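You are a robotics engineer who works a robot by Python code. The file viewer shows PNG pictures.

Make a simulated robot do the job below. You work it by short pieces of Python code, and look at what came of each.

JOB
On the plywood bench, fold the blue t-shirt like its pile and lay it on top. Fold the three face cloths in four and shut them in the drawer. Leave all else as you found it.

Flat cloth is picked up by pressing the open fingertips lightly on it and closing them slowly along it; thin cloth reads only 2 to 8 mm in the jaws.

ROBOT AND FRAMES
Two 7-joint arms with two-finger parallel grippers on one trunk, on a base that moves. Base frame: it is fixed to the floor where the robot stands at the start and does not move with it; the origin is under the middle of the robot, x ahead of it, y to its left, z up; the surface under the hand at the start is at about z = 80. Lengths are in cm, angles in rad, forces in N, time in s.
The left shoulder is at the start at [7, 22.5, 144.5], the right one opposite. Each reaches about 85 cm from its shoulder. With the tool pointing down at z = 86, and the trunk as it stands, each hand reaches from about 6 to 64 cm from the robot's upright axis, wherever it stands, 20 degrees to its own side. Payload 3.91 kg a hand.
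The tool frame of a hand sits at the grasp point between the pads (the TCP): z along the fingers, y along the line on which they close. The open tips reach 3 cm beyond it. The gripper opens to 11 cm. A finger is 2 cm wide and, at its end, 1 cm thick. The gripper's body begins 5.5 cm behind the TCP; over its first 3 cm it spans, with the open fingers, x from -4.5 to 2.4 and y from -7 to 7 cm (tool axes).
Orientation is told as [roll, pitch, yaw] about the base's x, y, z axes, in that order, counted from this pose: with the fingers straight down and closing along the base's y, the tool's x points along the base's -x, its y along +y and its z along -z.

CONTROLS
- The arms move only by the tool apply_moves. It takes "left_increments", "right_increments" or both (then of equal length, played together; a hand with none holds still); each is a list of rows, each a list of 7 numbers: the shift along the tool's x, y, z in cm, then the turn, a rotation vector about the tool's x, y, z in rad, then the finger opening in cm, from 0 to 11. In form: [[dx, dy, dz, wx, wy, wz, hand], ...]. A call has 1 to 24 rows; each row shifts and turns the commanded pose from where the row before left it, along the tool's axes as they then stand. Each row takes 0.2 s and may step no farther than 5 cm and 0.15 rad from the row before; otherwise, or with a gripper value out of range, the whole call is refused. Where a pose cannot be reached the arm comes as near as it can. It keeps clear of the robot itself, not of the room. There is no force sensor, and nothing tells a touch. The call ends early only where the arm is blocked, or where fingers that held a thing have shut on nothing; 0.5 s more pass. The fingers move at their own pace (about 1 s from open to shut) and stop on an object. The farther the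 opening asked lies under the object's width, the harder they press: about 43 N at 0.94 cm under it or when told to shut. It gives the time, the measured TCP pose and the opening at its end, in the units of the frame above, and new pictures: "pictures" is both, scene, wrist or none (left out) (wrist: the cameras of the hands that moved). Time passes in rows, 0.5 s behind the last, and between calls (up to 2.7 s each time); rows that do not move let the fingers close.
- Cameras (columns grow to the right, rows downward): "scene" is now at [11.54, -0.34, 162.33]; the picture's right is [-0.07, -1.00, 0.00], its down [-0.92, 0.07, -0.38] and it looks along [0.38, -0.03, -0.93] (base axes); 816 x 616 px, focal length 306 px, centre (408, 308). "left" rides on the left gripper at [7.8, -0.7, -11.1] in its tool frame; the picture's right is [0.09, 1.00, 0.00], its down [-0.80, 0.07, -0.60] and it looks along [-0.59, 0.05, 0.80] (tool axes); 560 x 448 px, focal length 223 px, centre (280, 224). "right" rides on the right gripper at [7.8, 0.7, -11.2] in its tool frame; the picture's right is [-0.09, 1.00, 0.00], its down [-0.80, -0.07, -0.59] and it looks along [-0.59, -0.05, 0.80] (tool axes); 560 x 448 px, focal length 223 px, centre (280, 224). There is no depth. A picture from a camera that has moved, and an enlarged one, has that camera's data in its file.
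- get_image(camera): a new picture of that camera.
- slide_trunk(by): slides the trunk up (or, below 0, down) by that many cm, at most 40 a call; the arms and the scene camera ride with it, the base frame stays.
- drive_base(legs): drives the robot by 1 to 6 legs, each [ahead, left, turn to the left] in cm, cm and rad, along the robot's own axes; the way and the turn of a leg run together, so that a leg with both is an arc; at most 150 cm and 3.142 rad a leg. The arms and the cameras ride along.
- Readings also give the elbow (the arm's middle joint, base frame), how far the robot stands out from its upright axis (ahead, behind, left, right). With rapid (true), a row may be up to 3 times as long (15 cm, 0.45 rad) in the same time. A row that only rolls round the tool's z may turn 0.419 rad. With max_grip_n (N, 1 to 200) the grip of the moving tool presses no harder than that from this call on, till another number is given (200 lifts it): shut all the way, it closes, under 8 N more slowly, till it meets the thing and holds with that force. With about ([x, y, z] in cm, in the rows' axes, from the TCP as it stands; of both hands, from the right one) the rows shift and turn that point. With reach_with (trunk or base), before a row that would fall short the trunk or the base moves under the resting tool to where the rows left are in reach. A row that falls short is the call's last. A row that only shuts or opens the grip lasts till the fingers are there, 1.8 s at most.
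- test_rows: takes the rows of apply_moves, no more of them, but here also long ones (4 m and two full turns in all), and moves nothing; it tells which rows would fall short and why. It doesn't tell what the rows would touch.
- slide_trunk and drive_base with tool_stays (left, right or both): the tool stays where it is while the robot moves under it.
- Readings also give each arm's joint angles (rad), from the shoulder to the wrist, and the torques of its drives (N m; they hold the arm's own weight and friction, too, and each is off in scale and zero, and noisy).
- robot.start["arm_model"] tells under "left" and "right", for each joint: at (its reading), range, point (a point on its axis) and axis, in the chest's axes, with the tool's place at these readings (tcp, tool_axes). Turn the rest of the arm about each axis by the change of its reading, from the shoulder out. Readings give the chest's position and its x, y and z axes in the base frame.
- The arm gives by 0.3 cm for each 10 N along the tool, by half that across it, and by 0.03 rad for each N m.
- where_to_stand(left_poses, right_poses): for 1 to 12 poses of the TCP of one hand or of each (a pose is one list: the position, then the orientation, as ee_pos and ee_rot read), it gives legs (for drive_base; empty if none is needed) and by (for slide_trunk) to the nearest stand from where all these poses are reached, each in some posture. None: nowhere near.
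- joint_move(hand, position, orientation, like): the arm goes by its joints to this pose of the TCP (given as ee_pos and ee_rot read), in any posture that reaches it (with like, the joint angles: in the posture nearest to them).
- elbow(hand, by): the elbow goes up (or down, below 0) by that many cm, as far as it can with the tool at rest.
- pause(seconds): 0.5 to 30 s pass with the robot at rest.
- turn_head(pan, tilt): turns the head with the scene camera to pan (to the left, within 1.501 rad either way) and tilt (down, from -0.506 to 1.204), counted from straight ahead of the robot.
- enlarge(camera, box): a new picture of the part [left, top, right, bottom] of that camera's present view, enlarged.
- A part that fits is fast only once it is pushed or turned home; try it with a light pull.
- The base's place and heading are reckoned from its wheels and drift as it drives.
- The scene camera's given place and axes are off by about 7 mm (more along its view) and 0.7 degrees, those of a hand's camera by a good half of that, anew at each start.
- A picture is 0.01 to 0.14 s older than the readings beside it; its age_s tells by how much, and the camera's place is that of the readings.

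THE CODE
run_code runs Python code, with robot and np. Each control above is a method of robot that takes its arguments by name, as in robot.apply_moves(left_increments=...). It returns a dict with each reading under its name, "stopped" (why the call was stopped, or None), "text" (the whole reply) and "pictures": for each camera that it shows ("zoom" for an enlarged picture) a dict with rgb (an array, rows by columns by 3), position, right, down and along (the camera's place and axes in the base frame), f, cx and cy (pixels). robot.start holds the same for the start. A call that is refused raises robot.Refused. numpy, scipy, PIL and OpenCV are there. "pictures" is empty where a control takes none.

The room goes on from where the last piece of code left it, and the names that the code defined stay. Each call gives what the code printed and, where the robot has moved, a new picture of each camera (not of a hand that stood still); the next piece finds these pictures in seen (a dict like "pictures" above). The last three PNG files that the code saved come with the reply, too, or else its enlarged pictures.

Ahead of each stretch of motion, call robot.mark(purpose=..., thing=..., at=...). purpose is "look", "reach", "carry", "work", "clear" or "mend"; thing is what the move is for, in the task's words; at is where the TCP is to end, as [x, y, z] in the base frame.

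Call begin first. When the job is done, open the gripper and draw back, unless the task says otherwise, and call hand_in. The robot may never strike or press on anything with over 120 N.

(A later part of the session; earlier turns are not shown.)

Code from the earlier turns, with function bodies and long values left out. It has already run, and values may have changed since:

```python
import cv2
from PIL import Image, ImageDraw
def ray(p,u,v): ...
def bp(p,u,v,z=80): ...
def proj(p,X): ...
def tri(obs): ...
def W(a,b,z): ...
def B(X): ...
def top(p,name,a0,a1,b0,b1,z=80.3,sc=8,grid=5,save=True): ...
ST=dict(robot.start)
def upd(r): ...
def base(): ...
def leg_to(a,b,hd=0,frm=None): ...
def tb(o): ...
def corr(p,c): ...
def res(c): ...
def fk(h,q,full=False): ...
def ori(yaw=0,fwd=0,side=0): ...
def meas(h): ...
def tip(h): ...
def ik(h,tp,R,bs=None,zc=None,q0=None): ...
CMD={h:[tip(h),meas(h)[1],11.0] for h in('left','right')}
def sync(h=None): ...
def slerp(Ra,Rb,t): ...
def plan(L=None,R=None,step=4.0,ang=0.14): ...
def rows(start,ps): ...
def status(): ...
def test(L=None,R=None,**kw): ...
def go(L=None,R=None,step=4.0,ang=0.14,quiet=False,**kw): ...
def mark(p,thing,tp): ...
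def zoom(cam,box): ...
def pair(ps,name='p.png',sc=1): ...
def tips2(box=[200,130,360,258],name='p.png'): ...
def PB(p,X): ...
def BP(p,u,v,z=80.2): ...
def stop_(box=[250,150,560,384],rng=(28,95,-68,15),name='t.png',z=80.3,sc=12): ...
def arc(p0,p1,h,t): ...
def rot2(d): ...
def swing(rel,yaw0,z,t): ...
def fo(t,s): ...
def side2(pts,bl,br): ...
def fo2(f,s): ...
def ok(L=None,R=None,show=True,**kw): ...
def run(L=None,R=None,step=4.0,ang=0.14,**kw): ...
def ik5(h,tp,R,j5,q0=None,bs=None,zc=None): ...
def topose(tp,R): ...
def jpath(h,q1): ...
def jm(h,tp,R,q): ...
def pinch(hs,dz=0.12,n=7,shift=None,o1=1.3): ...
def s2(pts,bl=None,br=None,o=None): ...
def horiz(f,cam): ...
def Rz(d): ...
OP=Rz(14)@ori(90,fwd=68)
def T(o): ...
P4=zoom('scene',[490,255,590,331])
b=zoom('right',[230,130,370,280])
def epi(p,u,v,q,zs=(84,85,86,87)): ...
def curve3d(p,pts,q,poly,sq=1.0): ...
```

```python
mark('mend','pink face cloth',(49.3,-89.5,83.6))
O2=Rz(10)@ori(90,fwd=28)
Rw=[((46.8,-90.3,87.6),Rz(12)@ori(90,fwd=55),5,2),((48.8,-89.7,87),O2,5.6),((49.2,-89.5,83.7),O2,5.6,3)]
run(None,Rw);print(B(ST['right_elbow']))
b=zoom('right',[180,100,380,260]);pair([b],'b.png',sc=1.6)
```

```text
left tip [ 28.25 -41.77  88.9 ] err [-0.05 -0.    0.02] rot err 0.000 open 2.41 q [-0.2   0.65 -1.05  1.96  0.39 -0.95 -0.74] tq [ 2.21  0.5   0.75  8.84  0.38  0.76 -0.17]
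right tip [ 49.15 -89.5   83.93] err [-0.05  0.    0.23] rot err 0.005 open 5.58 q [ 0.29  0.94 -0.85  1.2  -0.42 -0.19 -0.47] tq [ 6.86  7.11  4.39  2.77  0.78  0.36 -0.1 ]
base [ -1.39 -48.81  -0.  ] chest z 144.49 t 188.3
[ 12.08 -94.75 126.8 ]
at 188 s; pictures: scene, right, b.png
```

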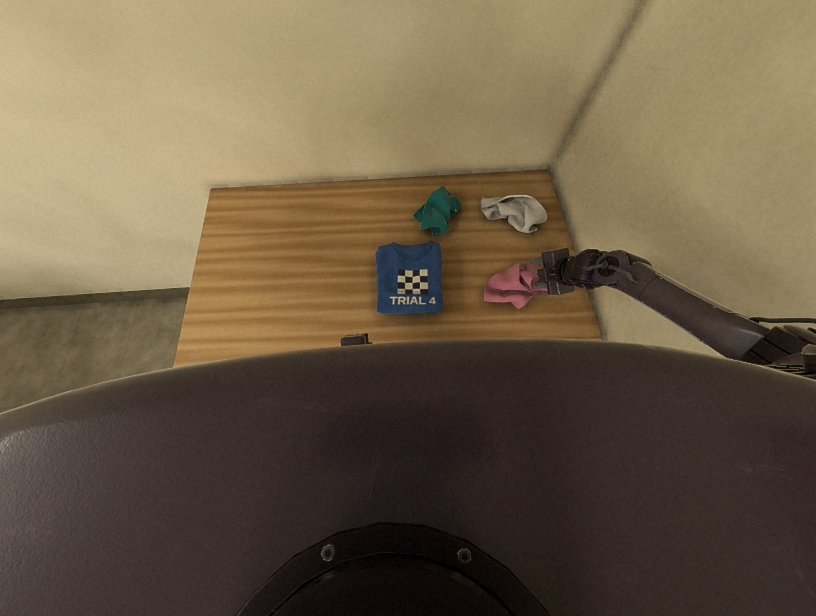

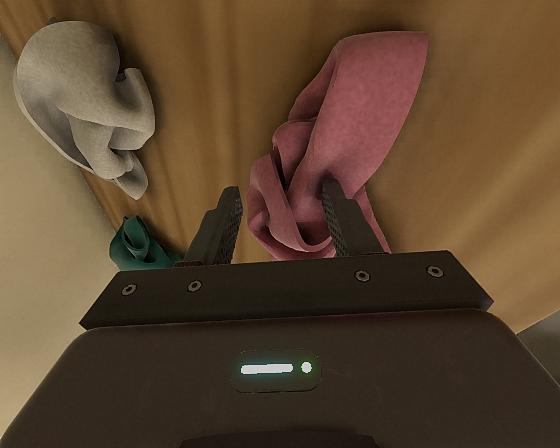

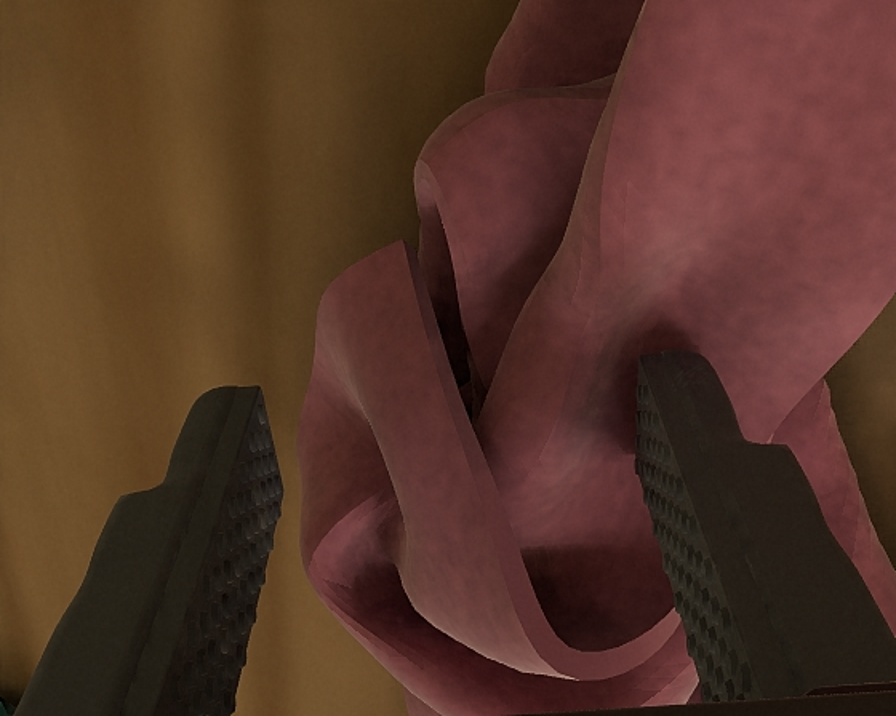

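```python
go(None,[((49.5,-89.6,84.2),O2,2.0,5),(None,None,0)])
b=zoom('right',[180,100,380,260]);pair([b],'b.png',sc=1.6)
```

```text
left tip [ 28.25 -41.82  88.9 ] err [-0.06 -0.04  0.02] rot err 0.000 open 2.41 q [-0.2   0.65 -1.05  1.96  0.39 -0.95 -0.74] tq [ 2.21  0.59  0.86  8.94  0.32  0.78 -0.11]
right tip [ 49.4  -89.55  84.31] err [-0.1   0.05  0.11] rot err 0.003 open 0.61 q [ 0.29  0.94 -0.85  1.2  -0.44 -0.2  -0.47] tq [ 7.47  7.74  5.06  3.17  1.01  0.43 -0.08]
base [ -1.39 -48.8   -0.  ] chest z 144.48 t 194.5
at 195 s; pictures: scene, right, b.png
```

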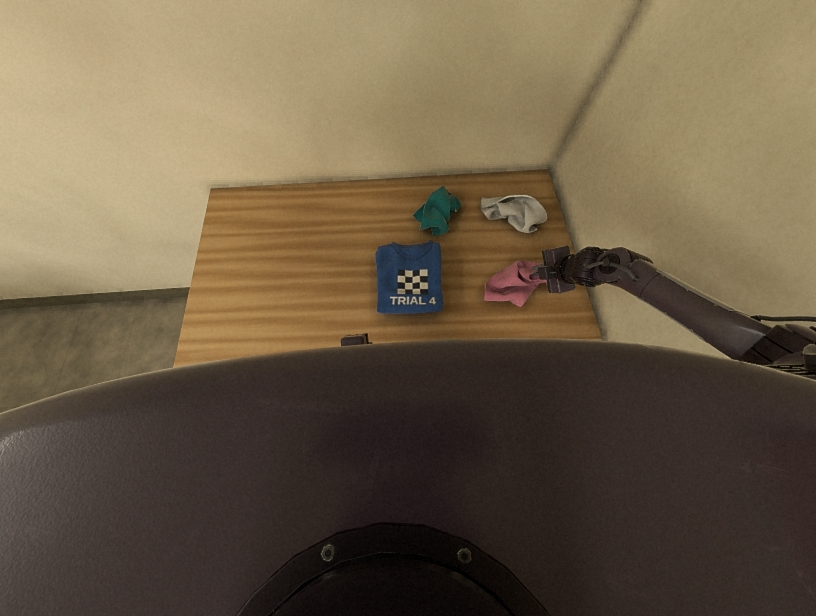

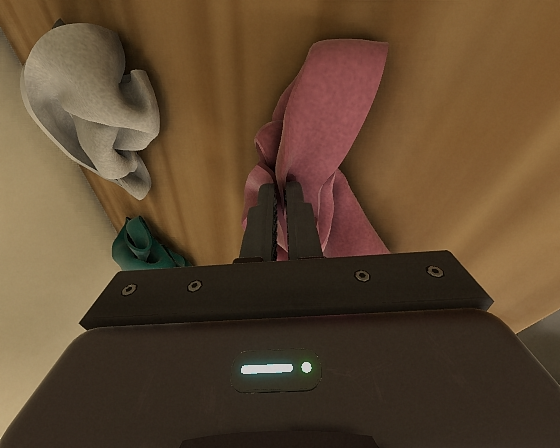

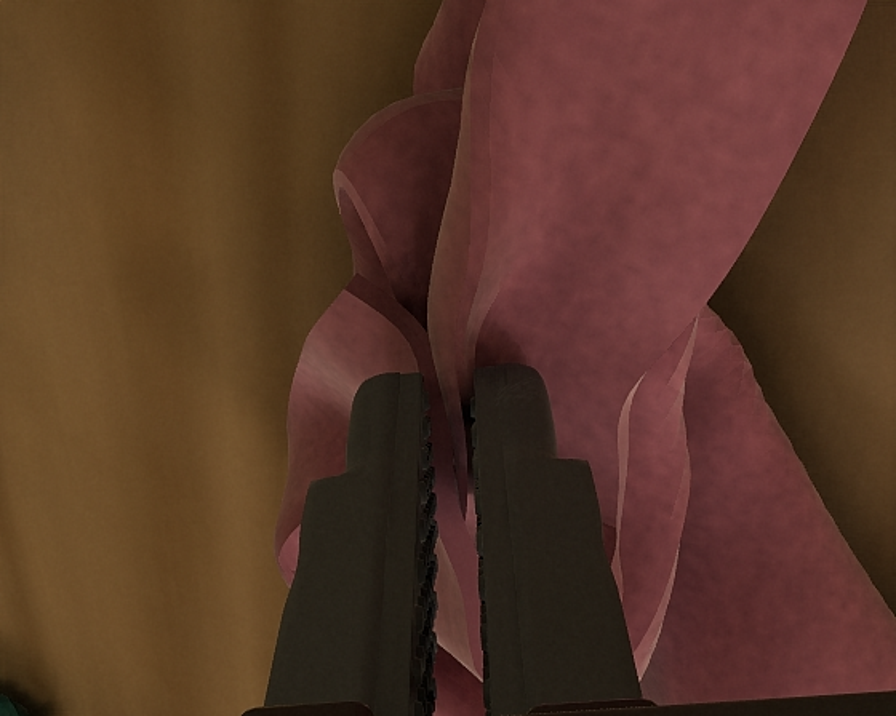

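```python
mark('carry','pink face cloth',(47,-24,125))
Rw=[((49.3,-89,90),None,0,2),((48.5,-85,103),Rz(5)@ori(90,fwd=40),0),((48,-77,116),ori(90,fwd=55),0),((48,-62,125),ori(90,fwd=65),0)]
Lw=[None,((30,-36,92),ori(-90,fwd=35,side=-10),3),((32,-27,96),ori(-90,fwd=45,side=-10),3),((33,-22,98),ori(-90,fwd=50,side=-10),3)]
run(Lw,Rw)
upd(robot.drive_base(legs=[leg_to(-3,-14)]));sync();status()
```

```text
STOPPED stopped in row 6 (right hand): the arm was blocked; the commanded pose is now the measured one
!! time: 196.1
left_ee_pos: [39.75, -24.74, 93.5]
left_ee_rot: [0.559, -0.154, -1.239]
left_opening: 3.03
left_joint angles: [-0.239, 0.792, -1.051, 2.037, 0.48, -0.813, -0.757]
left_joint torques: [1.27, 1.93, 0.85, 8.94, 0.68, 1.02, -0.05]
left_elbow: [3.4, -5.3, 122.6]
right_ee_pos: [75.56, -62.92, 100.85]
right_ee_rot: [-0.614, -0.003, 2.066]
right_opening: 0.61
right_joint angles: [0.171, 1.304, -0.749, 1.785, -0.398, -0.37, -0.126]
right_joint torques: [6.1, 8.81, 6.53, 3.19, 1.46, 0.36, -0.12]
right_elbow: [44.8, -89.7, 135.7]
left joints allow a turn about the tool's z of: [3.491, -3.316]
right joints allow a turn about the tool's z of: [4.538, -2.967]
trunk travel left (down, up): [-94
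left tip [ 29.38 -38.13  90.99] err [ -3.62 -16.13  -7.01] rot err 0.318 open 3.03 q [-0.24  0.79 -1.05  2.04  0.48 -0.81 -0.76] tq [ 1.27  1.93  0.85  8.94  0.68  1.02 -0.05]
right tip [ 48.72 -86.16  98.4 ] err [  0.72 -24.16 -26.6 ] rot err 0.533 open 0.61 q [ 0.17  1.3  -0.75  1.78 -0.4  -0.37 -0.13] tq [ 6.1   8.81  6.53  3.19  1.46  0.36 -0.12]
base [ -1.39 -48.8   -0.  ] chest z 144.5 t 196.1
Traceback (most recent call last):
  File "code71", line 4, in <module>
    run(Lw,Rw)
    ~~~^^^^^^^
  File "code41", line 10, in run
    return go(L,R,step=step,ang=ang,**kw)
  File "code9", line 79, in go
    raise RuntimeError('move ended short')
RuntimeError: move ended short
at 196 s; pictures: scene, right, left
```

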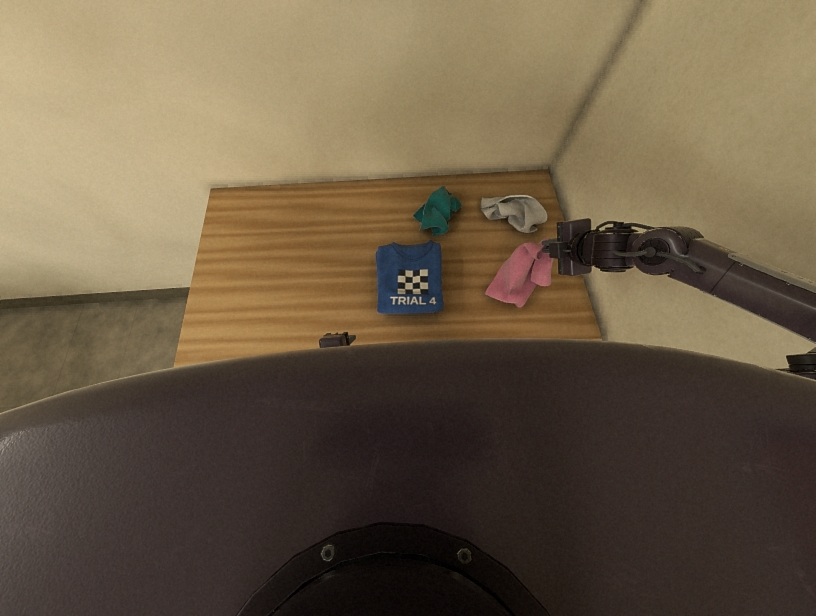

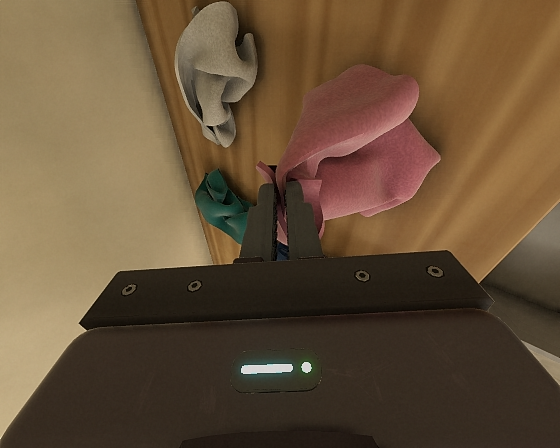

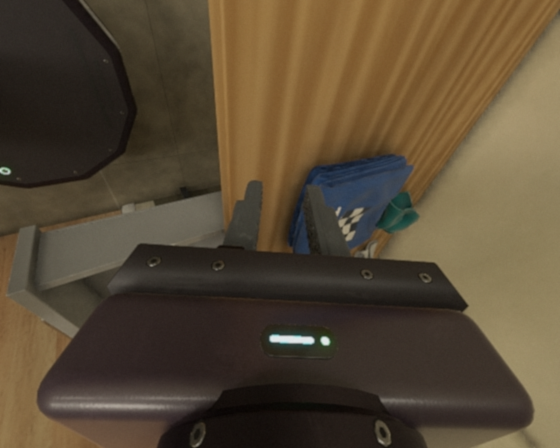

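```python
print(B(ST['right_elbow']))
CMD['left'][2]=3;CMD['right'][2]=0
mark('mend','pink face cloth',(48.7,-86,98.4))
r=upd(robot.drive_base(legs=[leg_to(-2,-36)],tool_stays='right'));sync();status();print(B(ST['right_elbow']),ST['stands out'])
```

```text
[  8.53 -99.9  135.7 ]
left tip [ 28.62 -25.29  90.98] err [0. 0. 0.] rot err 0.000 open 3.03 q [-0.24  0.79 -1.05  2.04  0.48 -0.81 -0.76] tq [ 1.84  1.58  1.54  8.38  0.41  0.79 -0.1 ]
right tip [ 48.68 -86.17  98.38] err [0. 0. 0.] rot err 0.000 open 0.61 q [ 0.16  1.39 -0.73  1.5  -0.38 -0.03 -0.2 ] tq [ 6.63 10.15  6.59  0.89  1.29  0.33 -0.12]
base [ -2.37 -36.3    0.  ] chest z 144.5 t 199.9
[  7.54 -87.78 138.1 ] [52.0, 26.0, 50.0, 62.0]
at 200 s; pictures: scene, left
```

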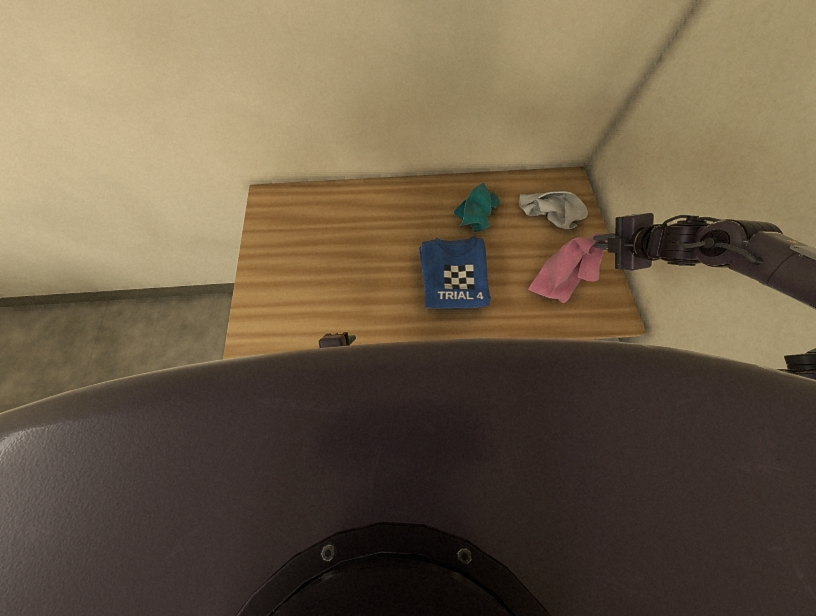

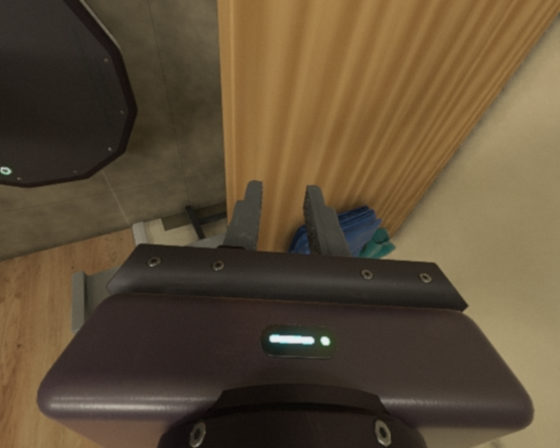

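```python
mark('carry','pink face cloth',(47,-24,125))
Rw=[((48.3,-82,110),ori(90,fwd=48),0),((48,-75,121),ori(90,fwd=60),0),((48,-62,125),ori(90,fwd=65),0),((48,-48,125),ori(90,fwd=65),0)]
Lw=[((30,-20,93),ori(-90,fwd=40,side=-10),3),((31,-13,96),ori(-90,fwd=45,side=-15),3),((32,-10,98),ori(-90,fwd=50,side=-20),3),None]
run(Lw,Rw)
upd(robot.drive_base(legs=[leg_to(-3,-14)]));sync();status()
```

```text
left tip [31.93 -9.95 97.98] err [-0.07  0.05 -0.02] rot err 0.005 open 3.03 q [-0.41  1.4  -0.94  2.09  0.62 -0.17 -0.33] tq [ 2.87  5.26  2.85  5.49  1.4   0.98 -0.1 ]
right tip [ 47.94 -47.89 125.01] err [-0.06  0.11  0.01] rot err 0.004 open 0.54 q [ 1.26  0.99 -1.8   2.43  0.49 -1.42 -0.36] tq [ 7.83  1.33  5.91  3.37  1.26  0.83 -0.08]
base [ -2.37 -36.3    0.  ] chest z 144.29 t 204.4
left tip [31.45 11.98 98.08] err [0. 0. 0.] rot err 0.000 open 3.03 q [-0.41  1.4  -0.94  2.09  0.62 -0.17 -0.34] tq [ 2.12  6.05  3.18  5.08  1.65  0.97 -0.08]
right tip [ 47.24 -26.12 124.85] err [0. 0. 0.] rot err 0.000 open 0.51 q [ 1.27  1.   -1.81  2.43  0.48 -1.42 -0.34] tq [ 8.26  0.77  5.76  3.65  1.13  0.67 -0.03]
base [ -2.79 -13.77  -0.  ] chest z 144.33 t 206.6
at 207 s; pictures: scene, right, left
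```

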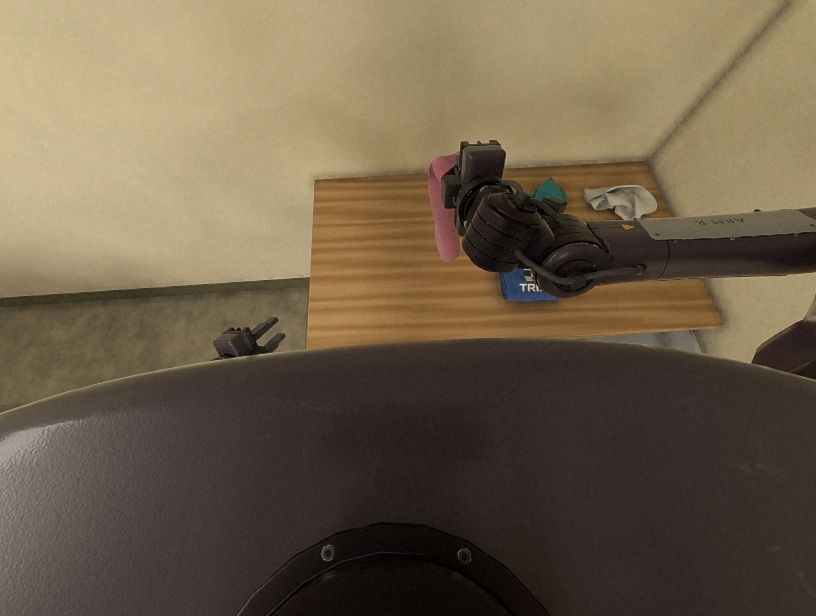

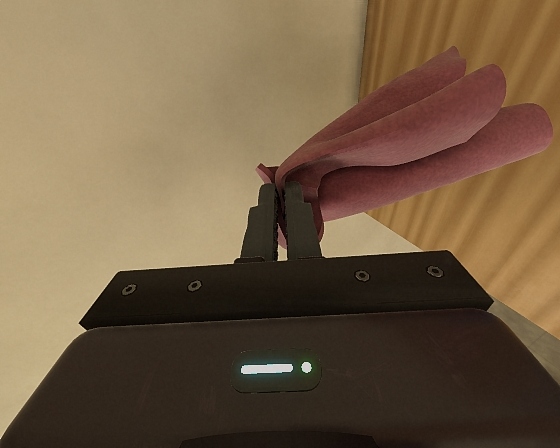

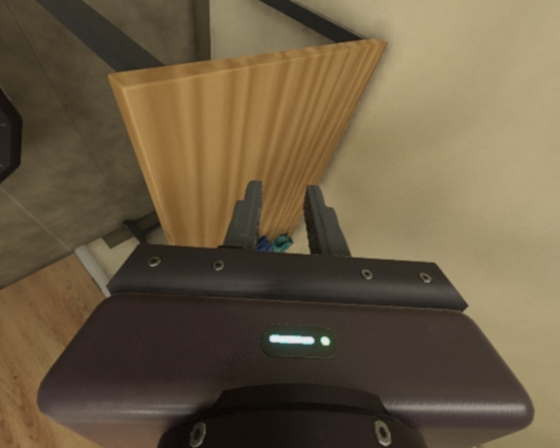

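```python
def pt(az,el=0,roll=0):
    "tool pointing at azimuth az, elevation el; roll 0 = camera below, closing level"
    return Rz(az)@ori(roll,fwd=90+el)
mark('reach','pink face cloth',(42,6,100))
Rw=[((54,-19,124),Rz(55)@ori(90,fwd=65),0)]
Lw=[((42,6,100),pt(-62),4)]
run(Lw,Rw)
upd(robot.pause(seconds=1))
def look3(sb=[330,120,530,300],name='p.png'):
    s_=zoom('scene',sb);l=robot.get_image(camera='left')['pictures']['left'];r=robot.get_image(camera='right')['pictures']['right']
    Image.fromarray(s_['rgb']).save('s.png');return s_,l,r
s_,l,r_=look3()
```

```text
left tip [42.1   6.26 99.88] err [ 0.1   0.26 -0.12] rot err 0.003 open 4.01 q [ 0.05  0.93 -0.8   1.32 -0.07  1.01  0.57] tq [ 6.92  5.93  6.03  5.34  1.08  1.32 -0.09]
right tip [ 54.07 -18.81 123.88] err [ 0.07  0.19 -0.12] rot err 0.003 open 0.51 q [ 0.62  0.88 -0.64  1.96 -0.74 -0.12 -0.46] tq [ 9.14  3.52  7.    4.39  1.89  0.69 -0.22]
base [ -2.88 -13.81  -0.01] chest z 144.31 t 210.4
at 212 s; pictures: scene, right, left, s.png
```

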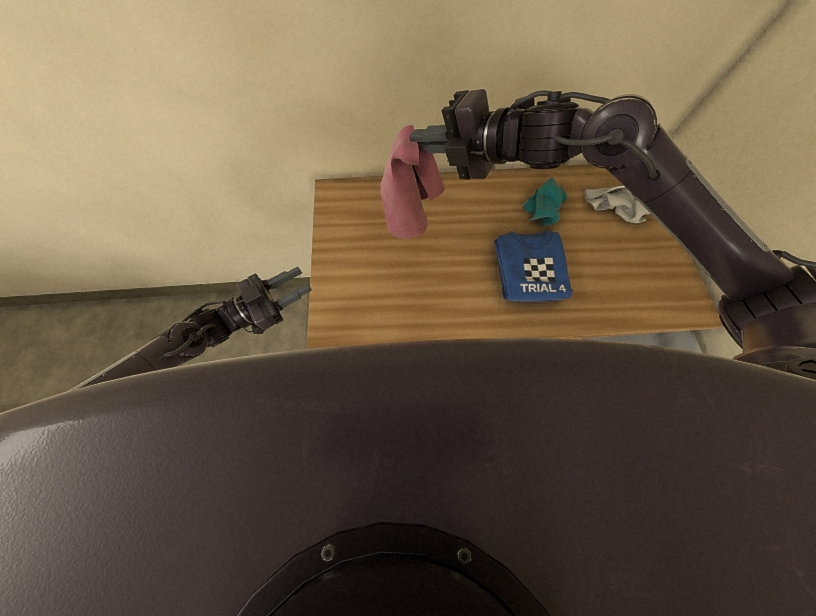

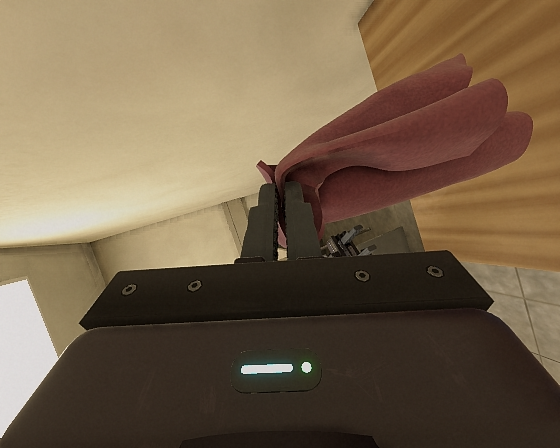

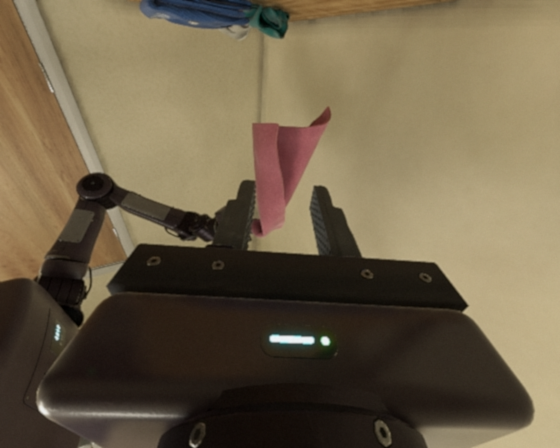

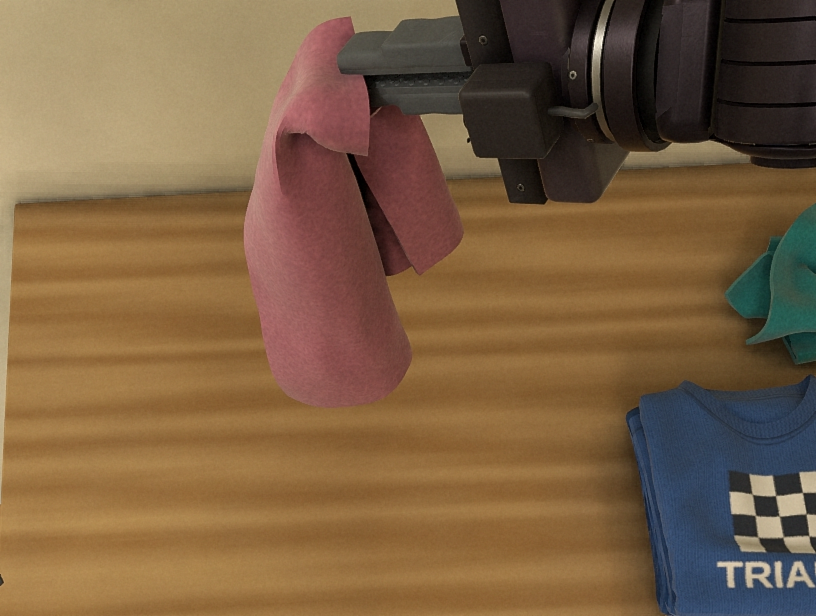

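```python
a=zoom('left',[200,90,390,242]);b=zoom('right',[250,20,560,268])
pair([a,b],sc=1.4)
```

```text
at 215 s; pictures: p.png
```

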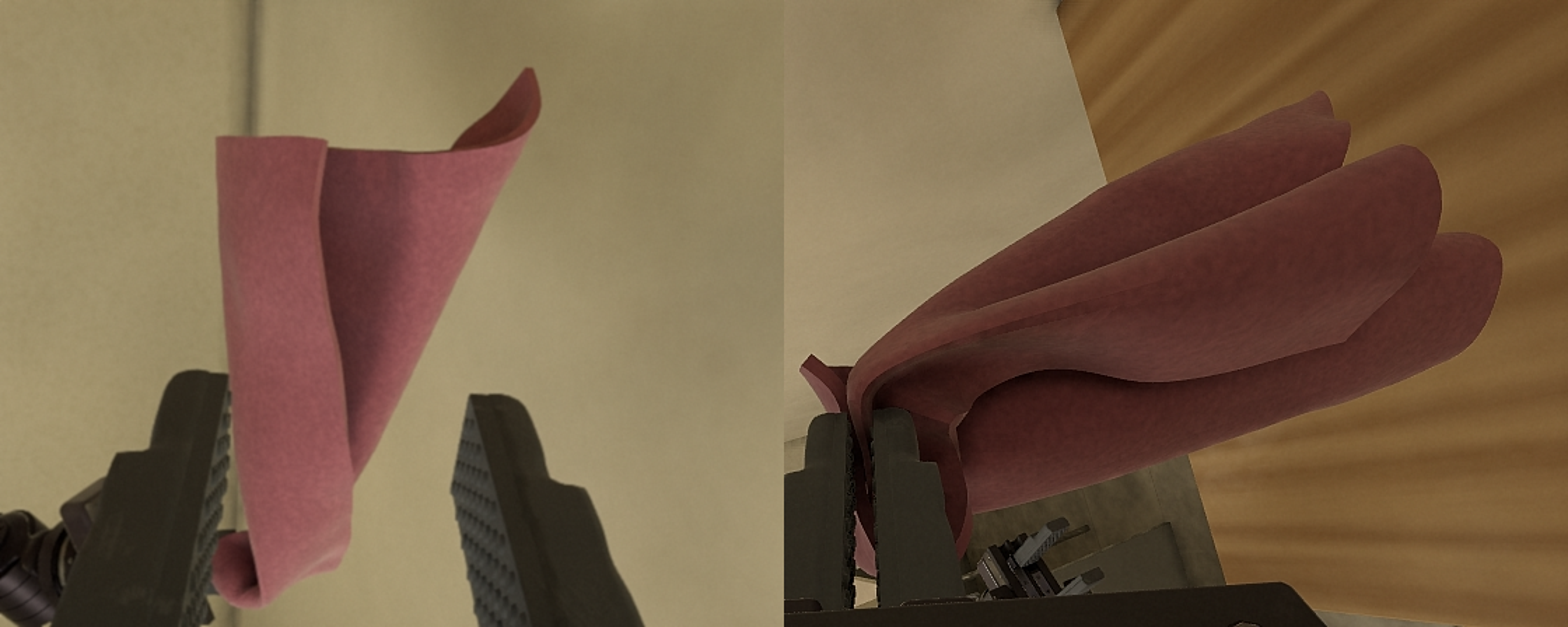

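```python
tb([(a,530/1.4,68/1.4),(b,(1322-784)/1.4,92/1.4)]);tb([(b,(1345-784)/1.4,343/1.4),(s_,420,273)]);tb([(a,217/1.4,137/1.4),(s_,345,406)])
mark('work','pink face cloth',(46,-17,121))
Rw=[((50,-18,122.5),Rz(90)@ori(90,fwd=62),0),((46,-17,121),Rz(128)@ori(90,fwd=58),0)]
Lw=[((43,5,100),pt(-75),4),((44,4,100),pt(-88),4)]
run(Lw,Rw)
s_,l,r_=look3([330,150,530,330])
a=zoom('left',[190,60,400,228]);b=zoom('right',[250,20,560,268]);pair([a,b],sc=1.4)
```

```text
[ 63.34 -16.54  97.73] [0.62 0.62]
[ 52.51 -23.03 110.85] [0.17 0.17]
[ 50.16 -18.22 100.97] [0.01 0.01]
left tip [44.03  4.36 99.99] err [ 0.03  0.36 -0.01] rot err 0.008 open 4.01 q [ 0.7   0.77 -1.46  0.88 -0.34  1.43  0.44] tq [12.66  3.91  5.23  1.92  0.53  1.52 -0.14]
right tip [ 45.98 -16.71 120.9 ] err [-0.02  0.29 -0.1 ] rot err 0.002 open 0.48 q [ 1.57  0.4  -1.74  1.04 -1.46  1.09 -1.61] tq [13.91  0.47  6.03 -0.04  0.33  1.23 -0.19]
base [ -2.88 -13.81  -0.01] chest z 144.4 t 218.2
at 219 s; pictures: scene, right, left, s.png, p.png
```

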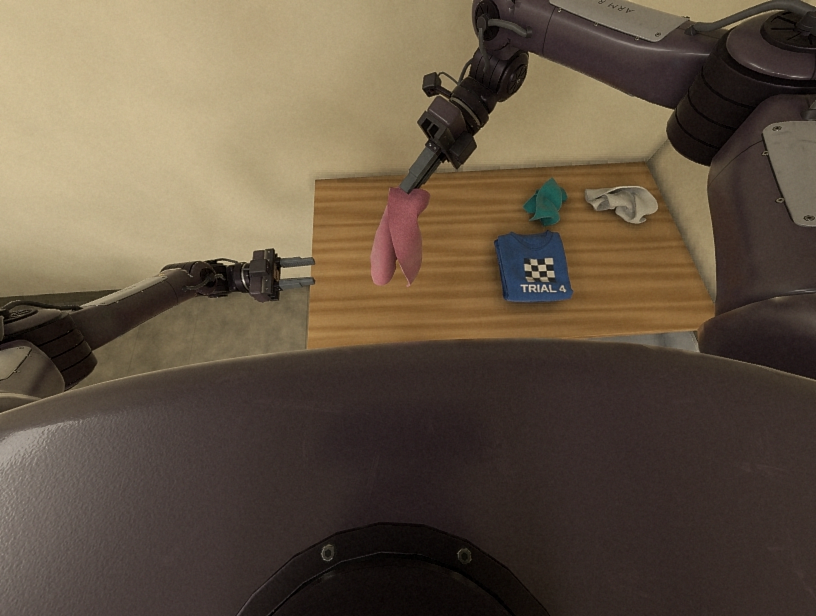

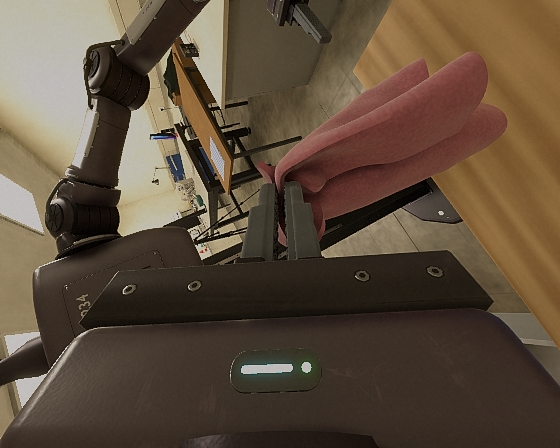

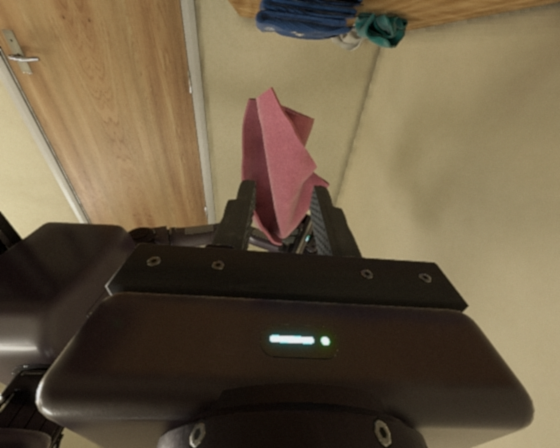

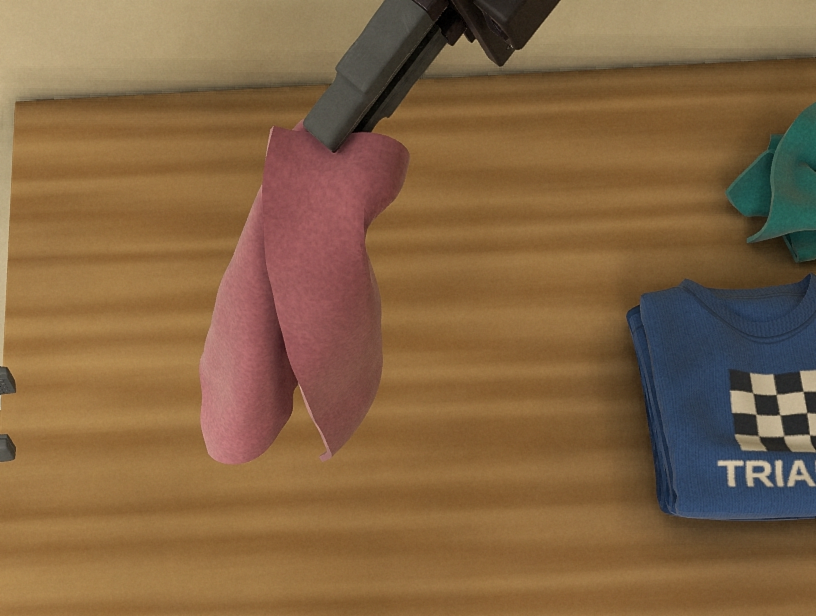

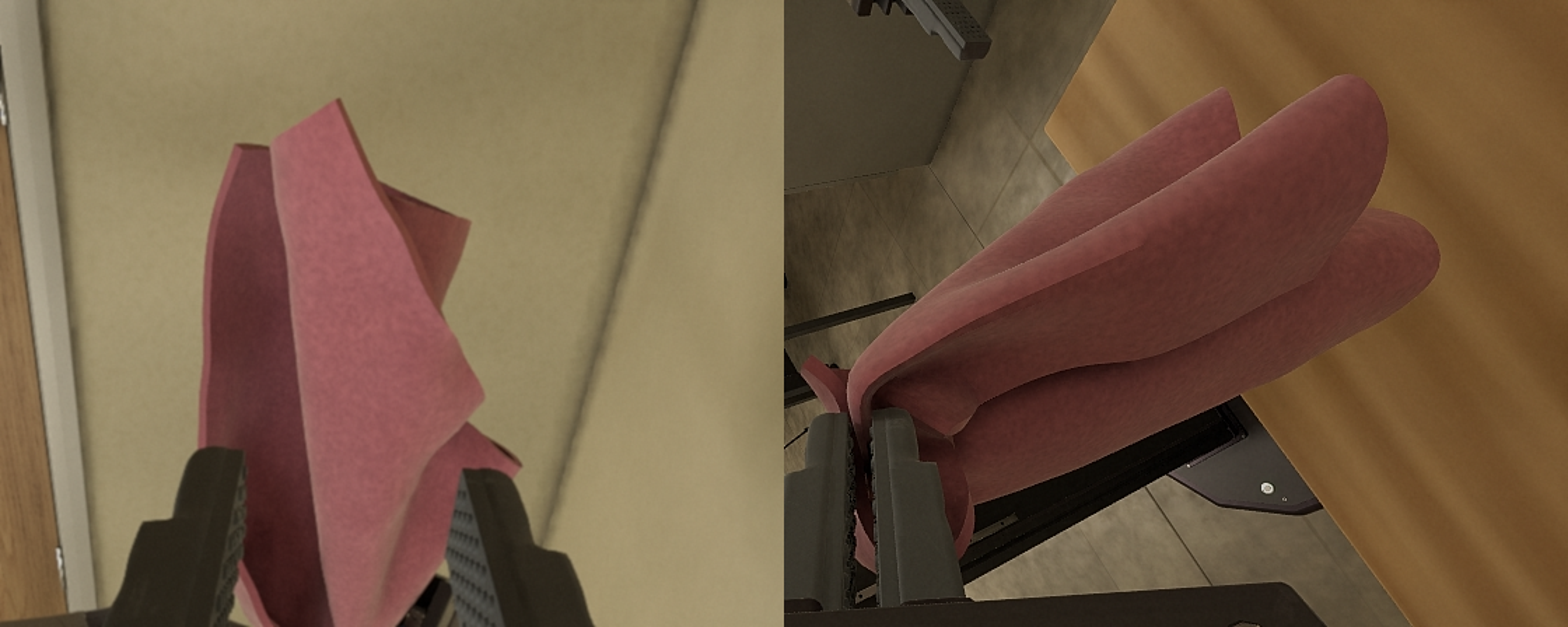

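```python
tb([(a,238/1.4,147/1.4),(s_,326,457)])
curve3d(s_,[(326,457),(315,425),(298,385),(283,335),(268,270)],a,[(238,147),(222,190),(210,245),(207,350),(203,450),(215,520),(245,590)],1.4)
tb([(a,339/1.4,99/1.4),(b,(1224-784)/1.4,88/1.4)])
for uv in ((232,463),(202,420),(290,415),(380,380),(355,425)): print(uv,BP(s_,*uv,100),BP(s_,*uv,103))
print(B(a['position']))
```

```text
[ 40.82 -16.17  96.9 ] [0.2 0.2]
(326, 457) [ 40.82 -16.17  96.9 ] 0.20 [238. 147.]
(315, 425) [ 39.99 -15.45 102.76] 0.02 [208. 311.]
(298, 385) [ 39.84 -14.5  108.18] 0.00 [203. 446.]
(283, 335) [ 40.71 -13.84 112.19] 0.02 [221. 535.]
(268, 270) [ 42.23 -13.48 115.34] 0.51 [245. 590.]
[45.17 -6.3  93.86] [1.21 1.21]
(232, 463) [ 39.07  -9.87 100.  ] [ 37.58 -10.07 103.  ]
(202, 420) [ 42.42  -7.98 100.  ] [ 40.76  -8.28 103.  ]
(290, 415) [ 42.37 -13.89 100.  ] [ 40.72 -13.9  103.  ]
(380, 380) [ 44.62 -20.16 100.  ] [ 42.86 -19.87 103.  ]
(355, 425) [ 41.3  -18.18 100.  ] [ 39.7  -17.98 103.  ]
[42.81 18.41 92.09]
at 219 s; pictures: none, as the robot has not moved
```

```python
tb([(a,339/1.4,99/1.4),(s_,232,463)])
OG=pt(-60);Dp=np.array([40.6,-16.0,98.2])
mark('reach','pink face cloth',Dp+2*OG[:,2])
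run([((38,-4,98.8),pt(-68),3.2),(Dp-4*OG[:,2],OG,3.2,3)])
s_=zoom('scene',[350,230,450,305]);a=zoom('left',[210,110,370,238]);pair([a,cv2.resize(s_['rgb'],(594,448))],sc=1.35)
```

```text
[43.23 -9.34 94.07] [1.09 1.09]
left tip [ 38.63 -12.31  98.31] err [0.03 0.22 0.11] rot err 0.007 open 3.2 q [ 0.01  0.67 -0.94  1.48  0.01  0.65  0.39] tq [ 6.46  2.2   3.36  7.94  0.67  1.41 -0.11]
right tip [ 45.91 -16.86 120.88] err [-0.09  0.14 -0.12] rot err 0.002 open 0.48 q [ 1.57  0.39 -1.74  1.03 -1.46  1.1  -1.61] tq [14.33 -0.33  5.88 -0.47  0.26  1.51 -0.31]
base [ -2.88 -13.81  -0.01] chest z 144.4 t 221.1
at 221 s; pictures: scene, left, p.png
```

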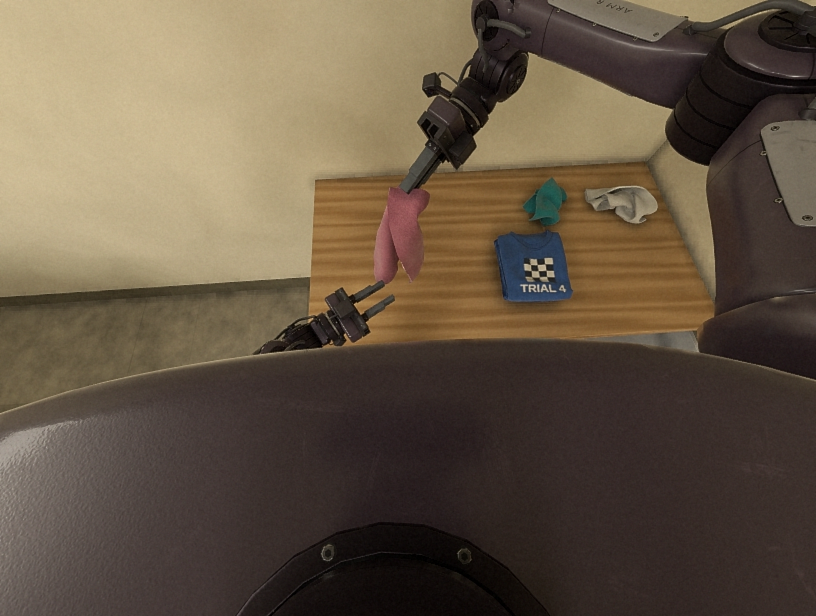

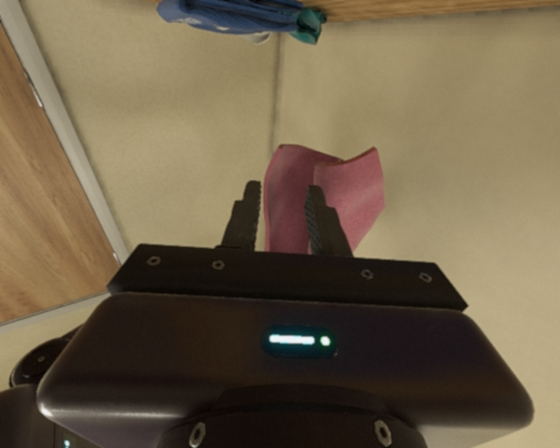

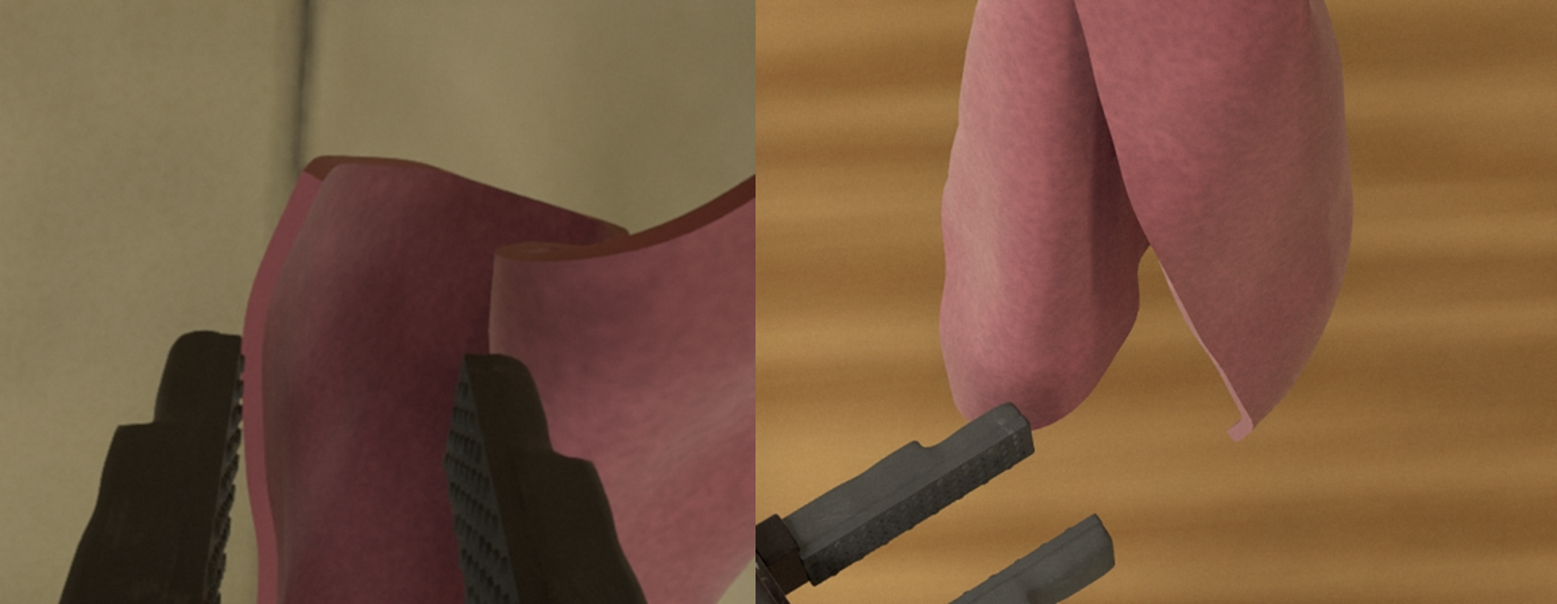

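```python
def SP(u,v,sc=1.35): return ((u-560*sc)/sc*816/594,v/sc*616/448)
tb([(a,314/1.35,168/1.35),(s_,*SP(1238,434))])
curve3d(s_,[SP(1238,434),SP(1240,405),SP(1222,370),SP(1200,330)],a,[(314,168),(285,230),(258,300),(252,400),(255,490),(268,590)],1.35)
```

```text
[ 40.78 -17.13  96.36] [0.16 0.16]
(490.47512158623266, 442.037037037037) [ 40.24 -17.08  97.44] 0.15 [285. 230.]
(492.51028806584355, 412.5) [ 39.95 -17.19  99.6 ] 0.01 [256. 333.]
(474.1937897493452, 376.85185185185185) [ 39.77 -16.66 102.12] 0.00 [254. 456.]
(451.8069584736251, 336.11111111111114) [ 39.83 -16.08 104.36] 0.01 [264. 557.]
at 221 s; pictures: none, as the robot has not moved
```

```python
Dp=np.array([40.0,-17.2,97.7])
run([(Dp-2*OG[:,2],OG,2.4,2),(Dp+2.3*OG[:,2],OG,2.4,3)])
s_=zoom('scene',[350,230,450,305]);a=zoom('left',[210,130,370,258]);pair([a,cv2.resize(s_['rgb'],(594,448))],sc=1.35)
```

```text
left tip [ 41.21 -18.91  97.75] err [0.06 0.28 0.05] rot err 0.005 open 2.41 q [ 0.13  0.5  -1.02  1.37  0.01  0.58  0.37] tq [ 7.36  0.42  3.59  7.75  0.71  1.68 -0.11]
right tip [ 45.95 -16.83 120.86] err [-0.05  0.17 -0.14] rot err 0.002 open 0.48 q [ 1.57  0.39 -1.74  1.03 -1.46  1.1  -1.61] tq [14.43 -0.11  5.87 -0.33  0.25  1.36 -0.26]
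base [ -2.88 -13.81  -0.01] chest z 144.35 t 226.2
at 226 s; pictures: scene, left, p.png
```

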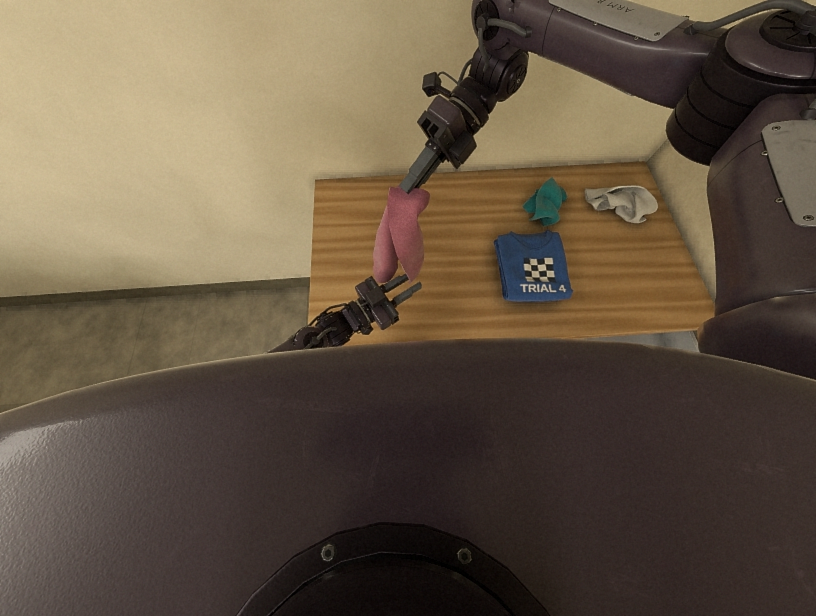

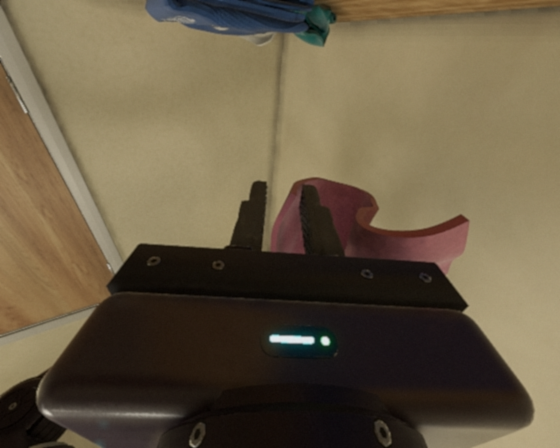

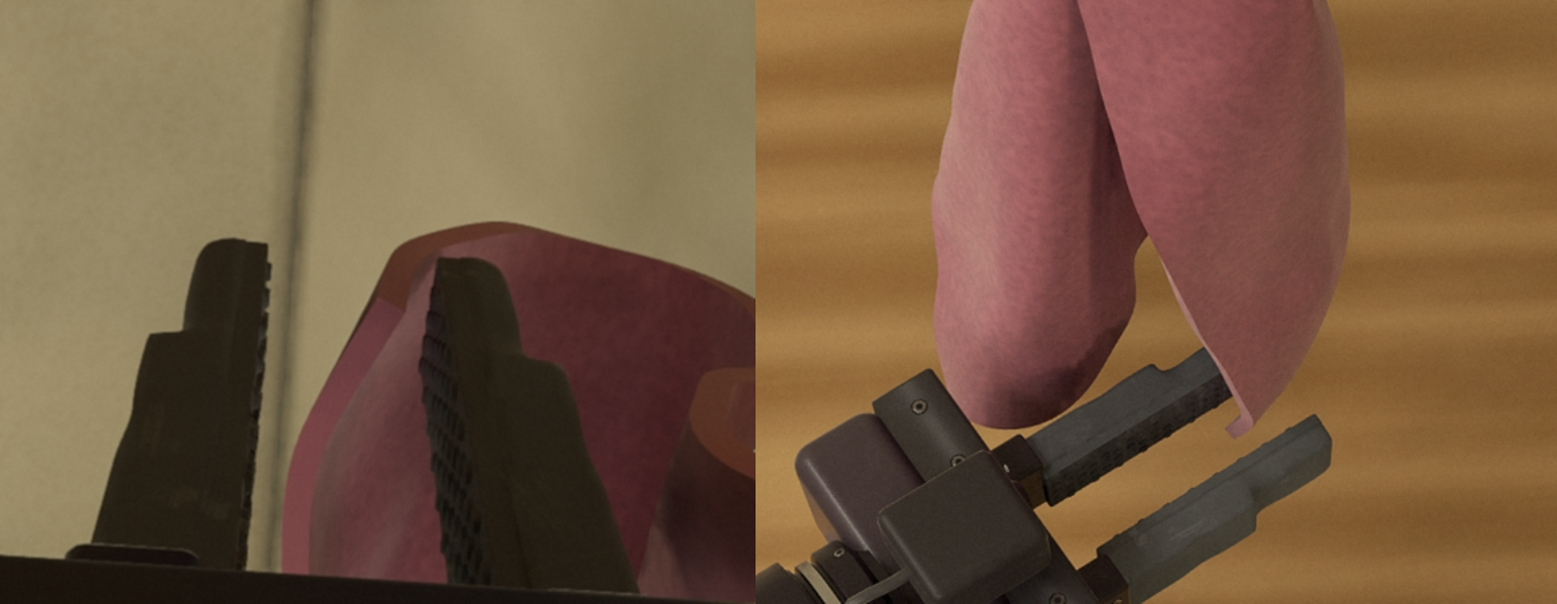

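```python
mark('work','pink face cloth',CMD['left'][0])
go([(None,None,0)])
s_=zoom('scene',[350,230,450,305]);a=zoom('left',[210,130,370,258]);pair([a,cv2.resize(s_['rgb'],(594,448))],sc=1.35)
```

```text
left tip [ 41.21 -18.88  97.78] err [0.06 0.31 0.08] rot err 0.005 open 0.27 q [ 0.13  0.5  -1.01  1.37  0.01  0.58  0.37] tq [ 8.27  0.51  3.38  7.87  0.7   1.55 -0.1 ]
right tip [ 45.95 -16.81 120.87] err [-0.05  0.19 -0.13] rot err 0.002 open 0.48 q [ 1.57  0.39 -1.74  1.03 -1.46  1.1  -1.61] tq [14.13  0.24  5.95 -0.29  0.26  1.37 -0.24]
base [ -2.88 -13.81  -0.01] chest z 144.35 t 227.2
at 228 s; pictures: scene, left, p.png
```

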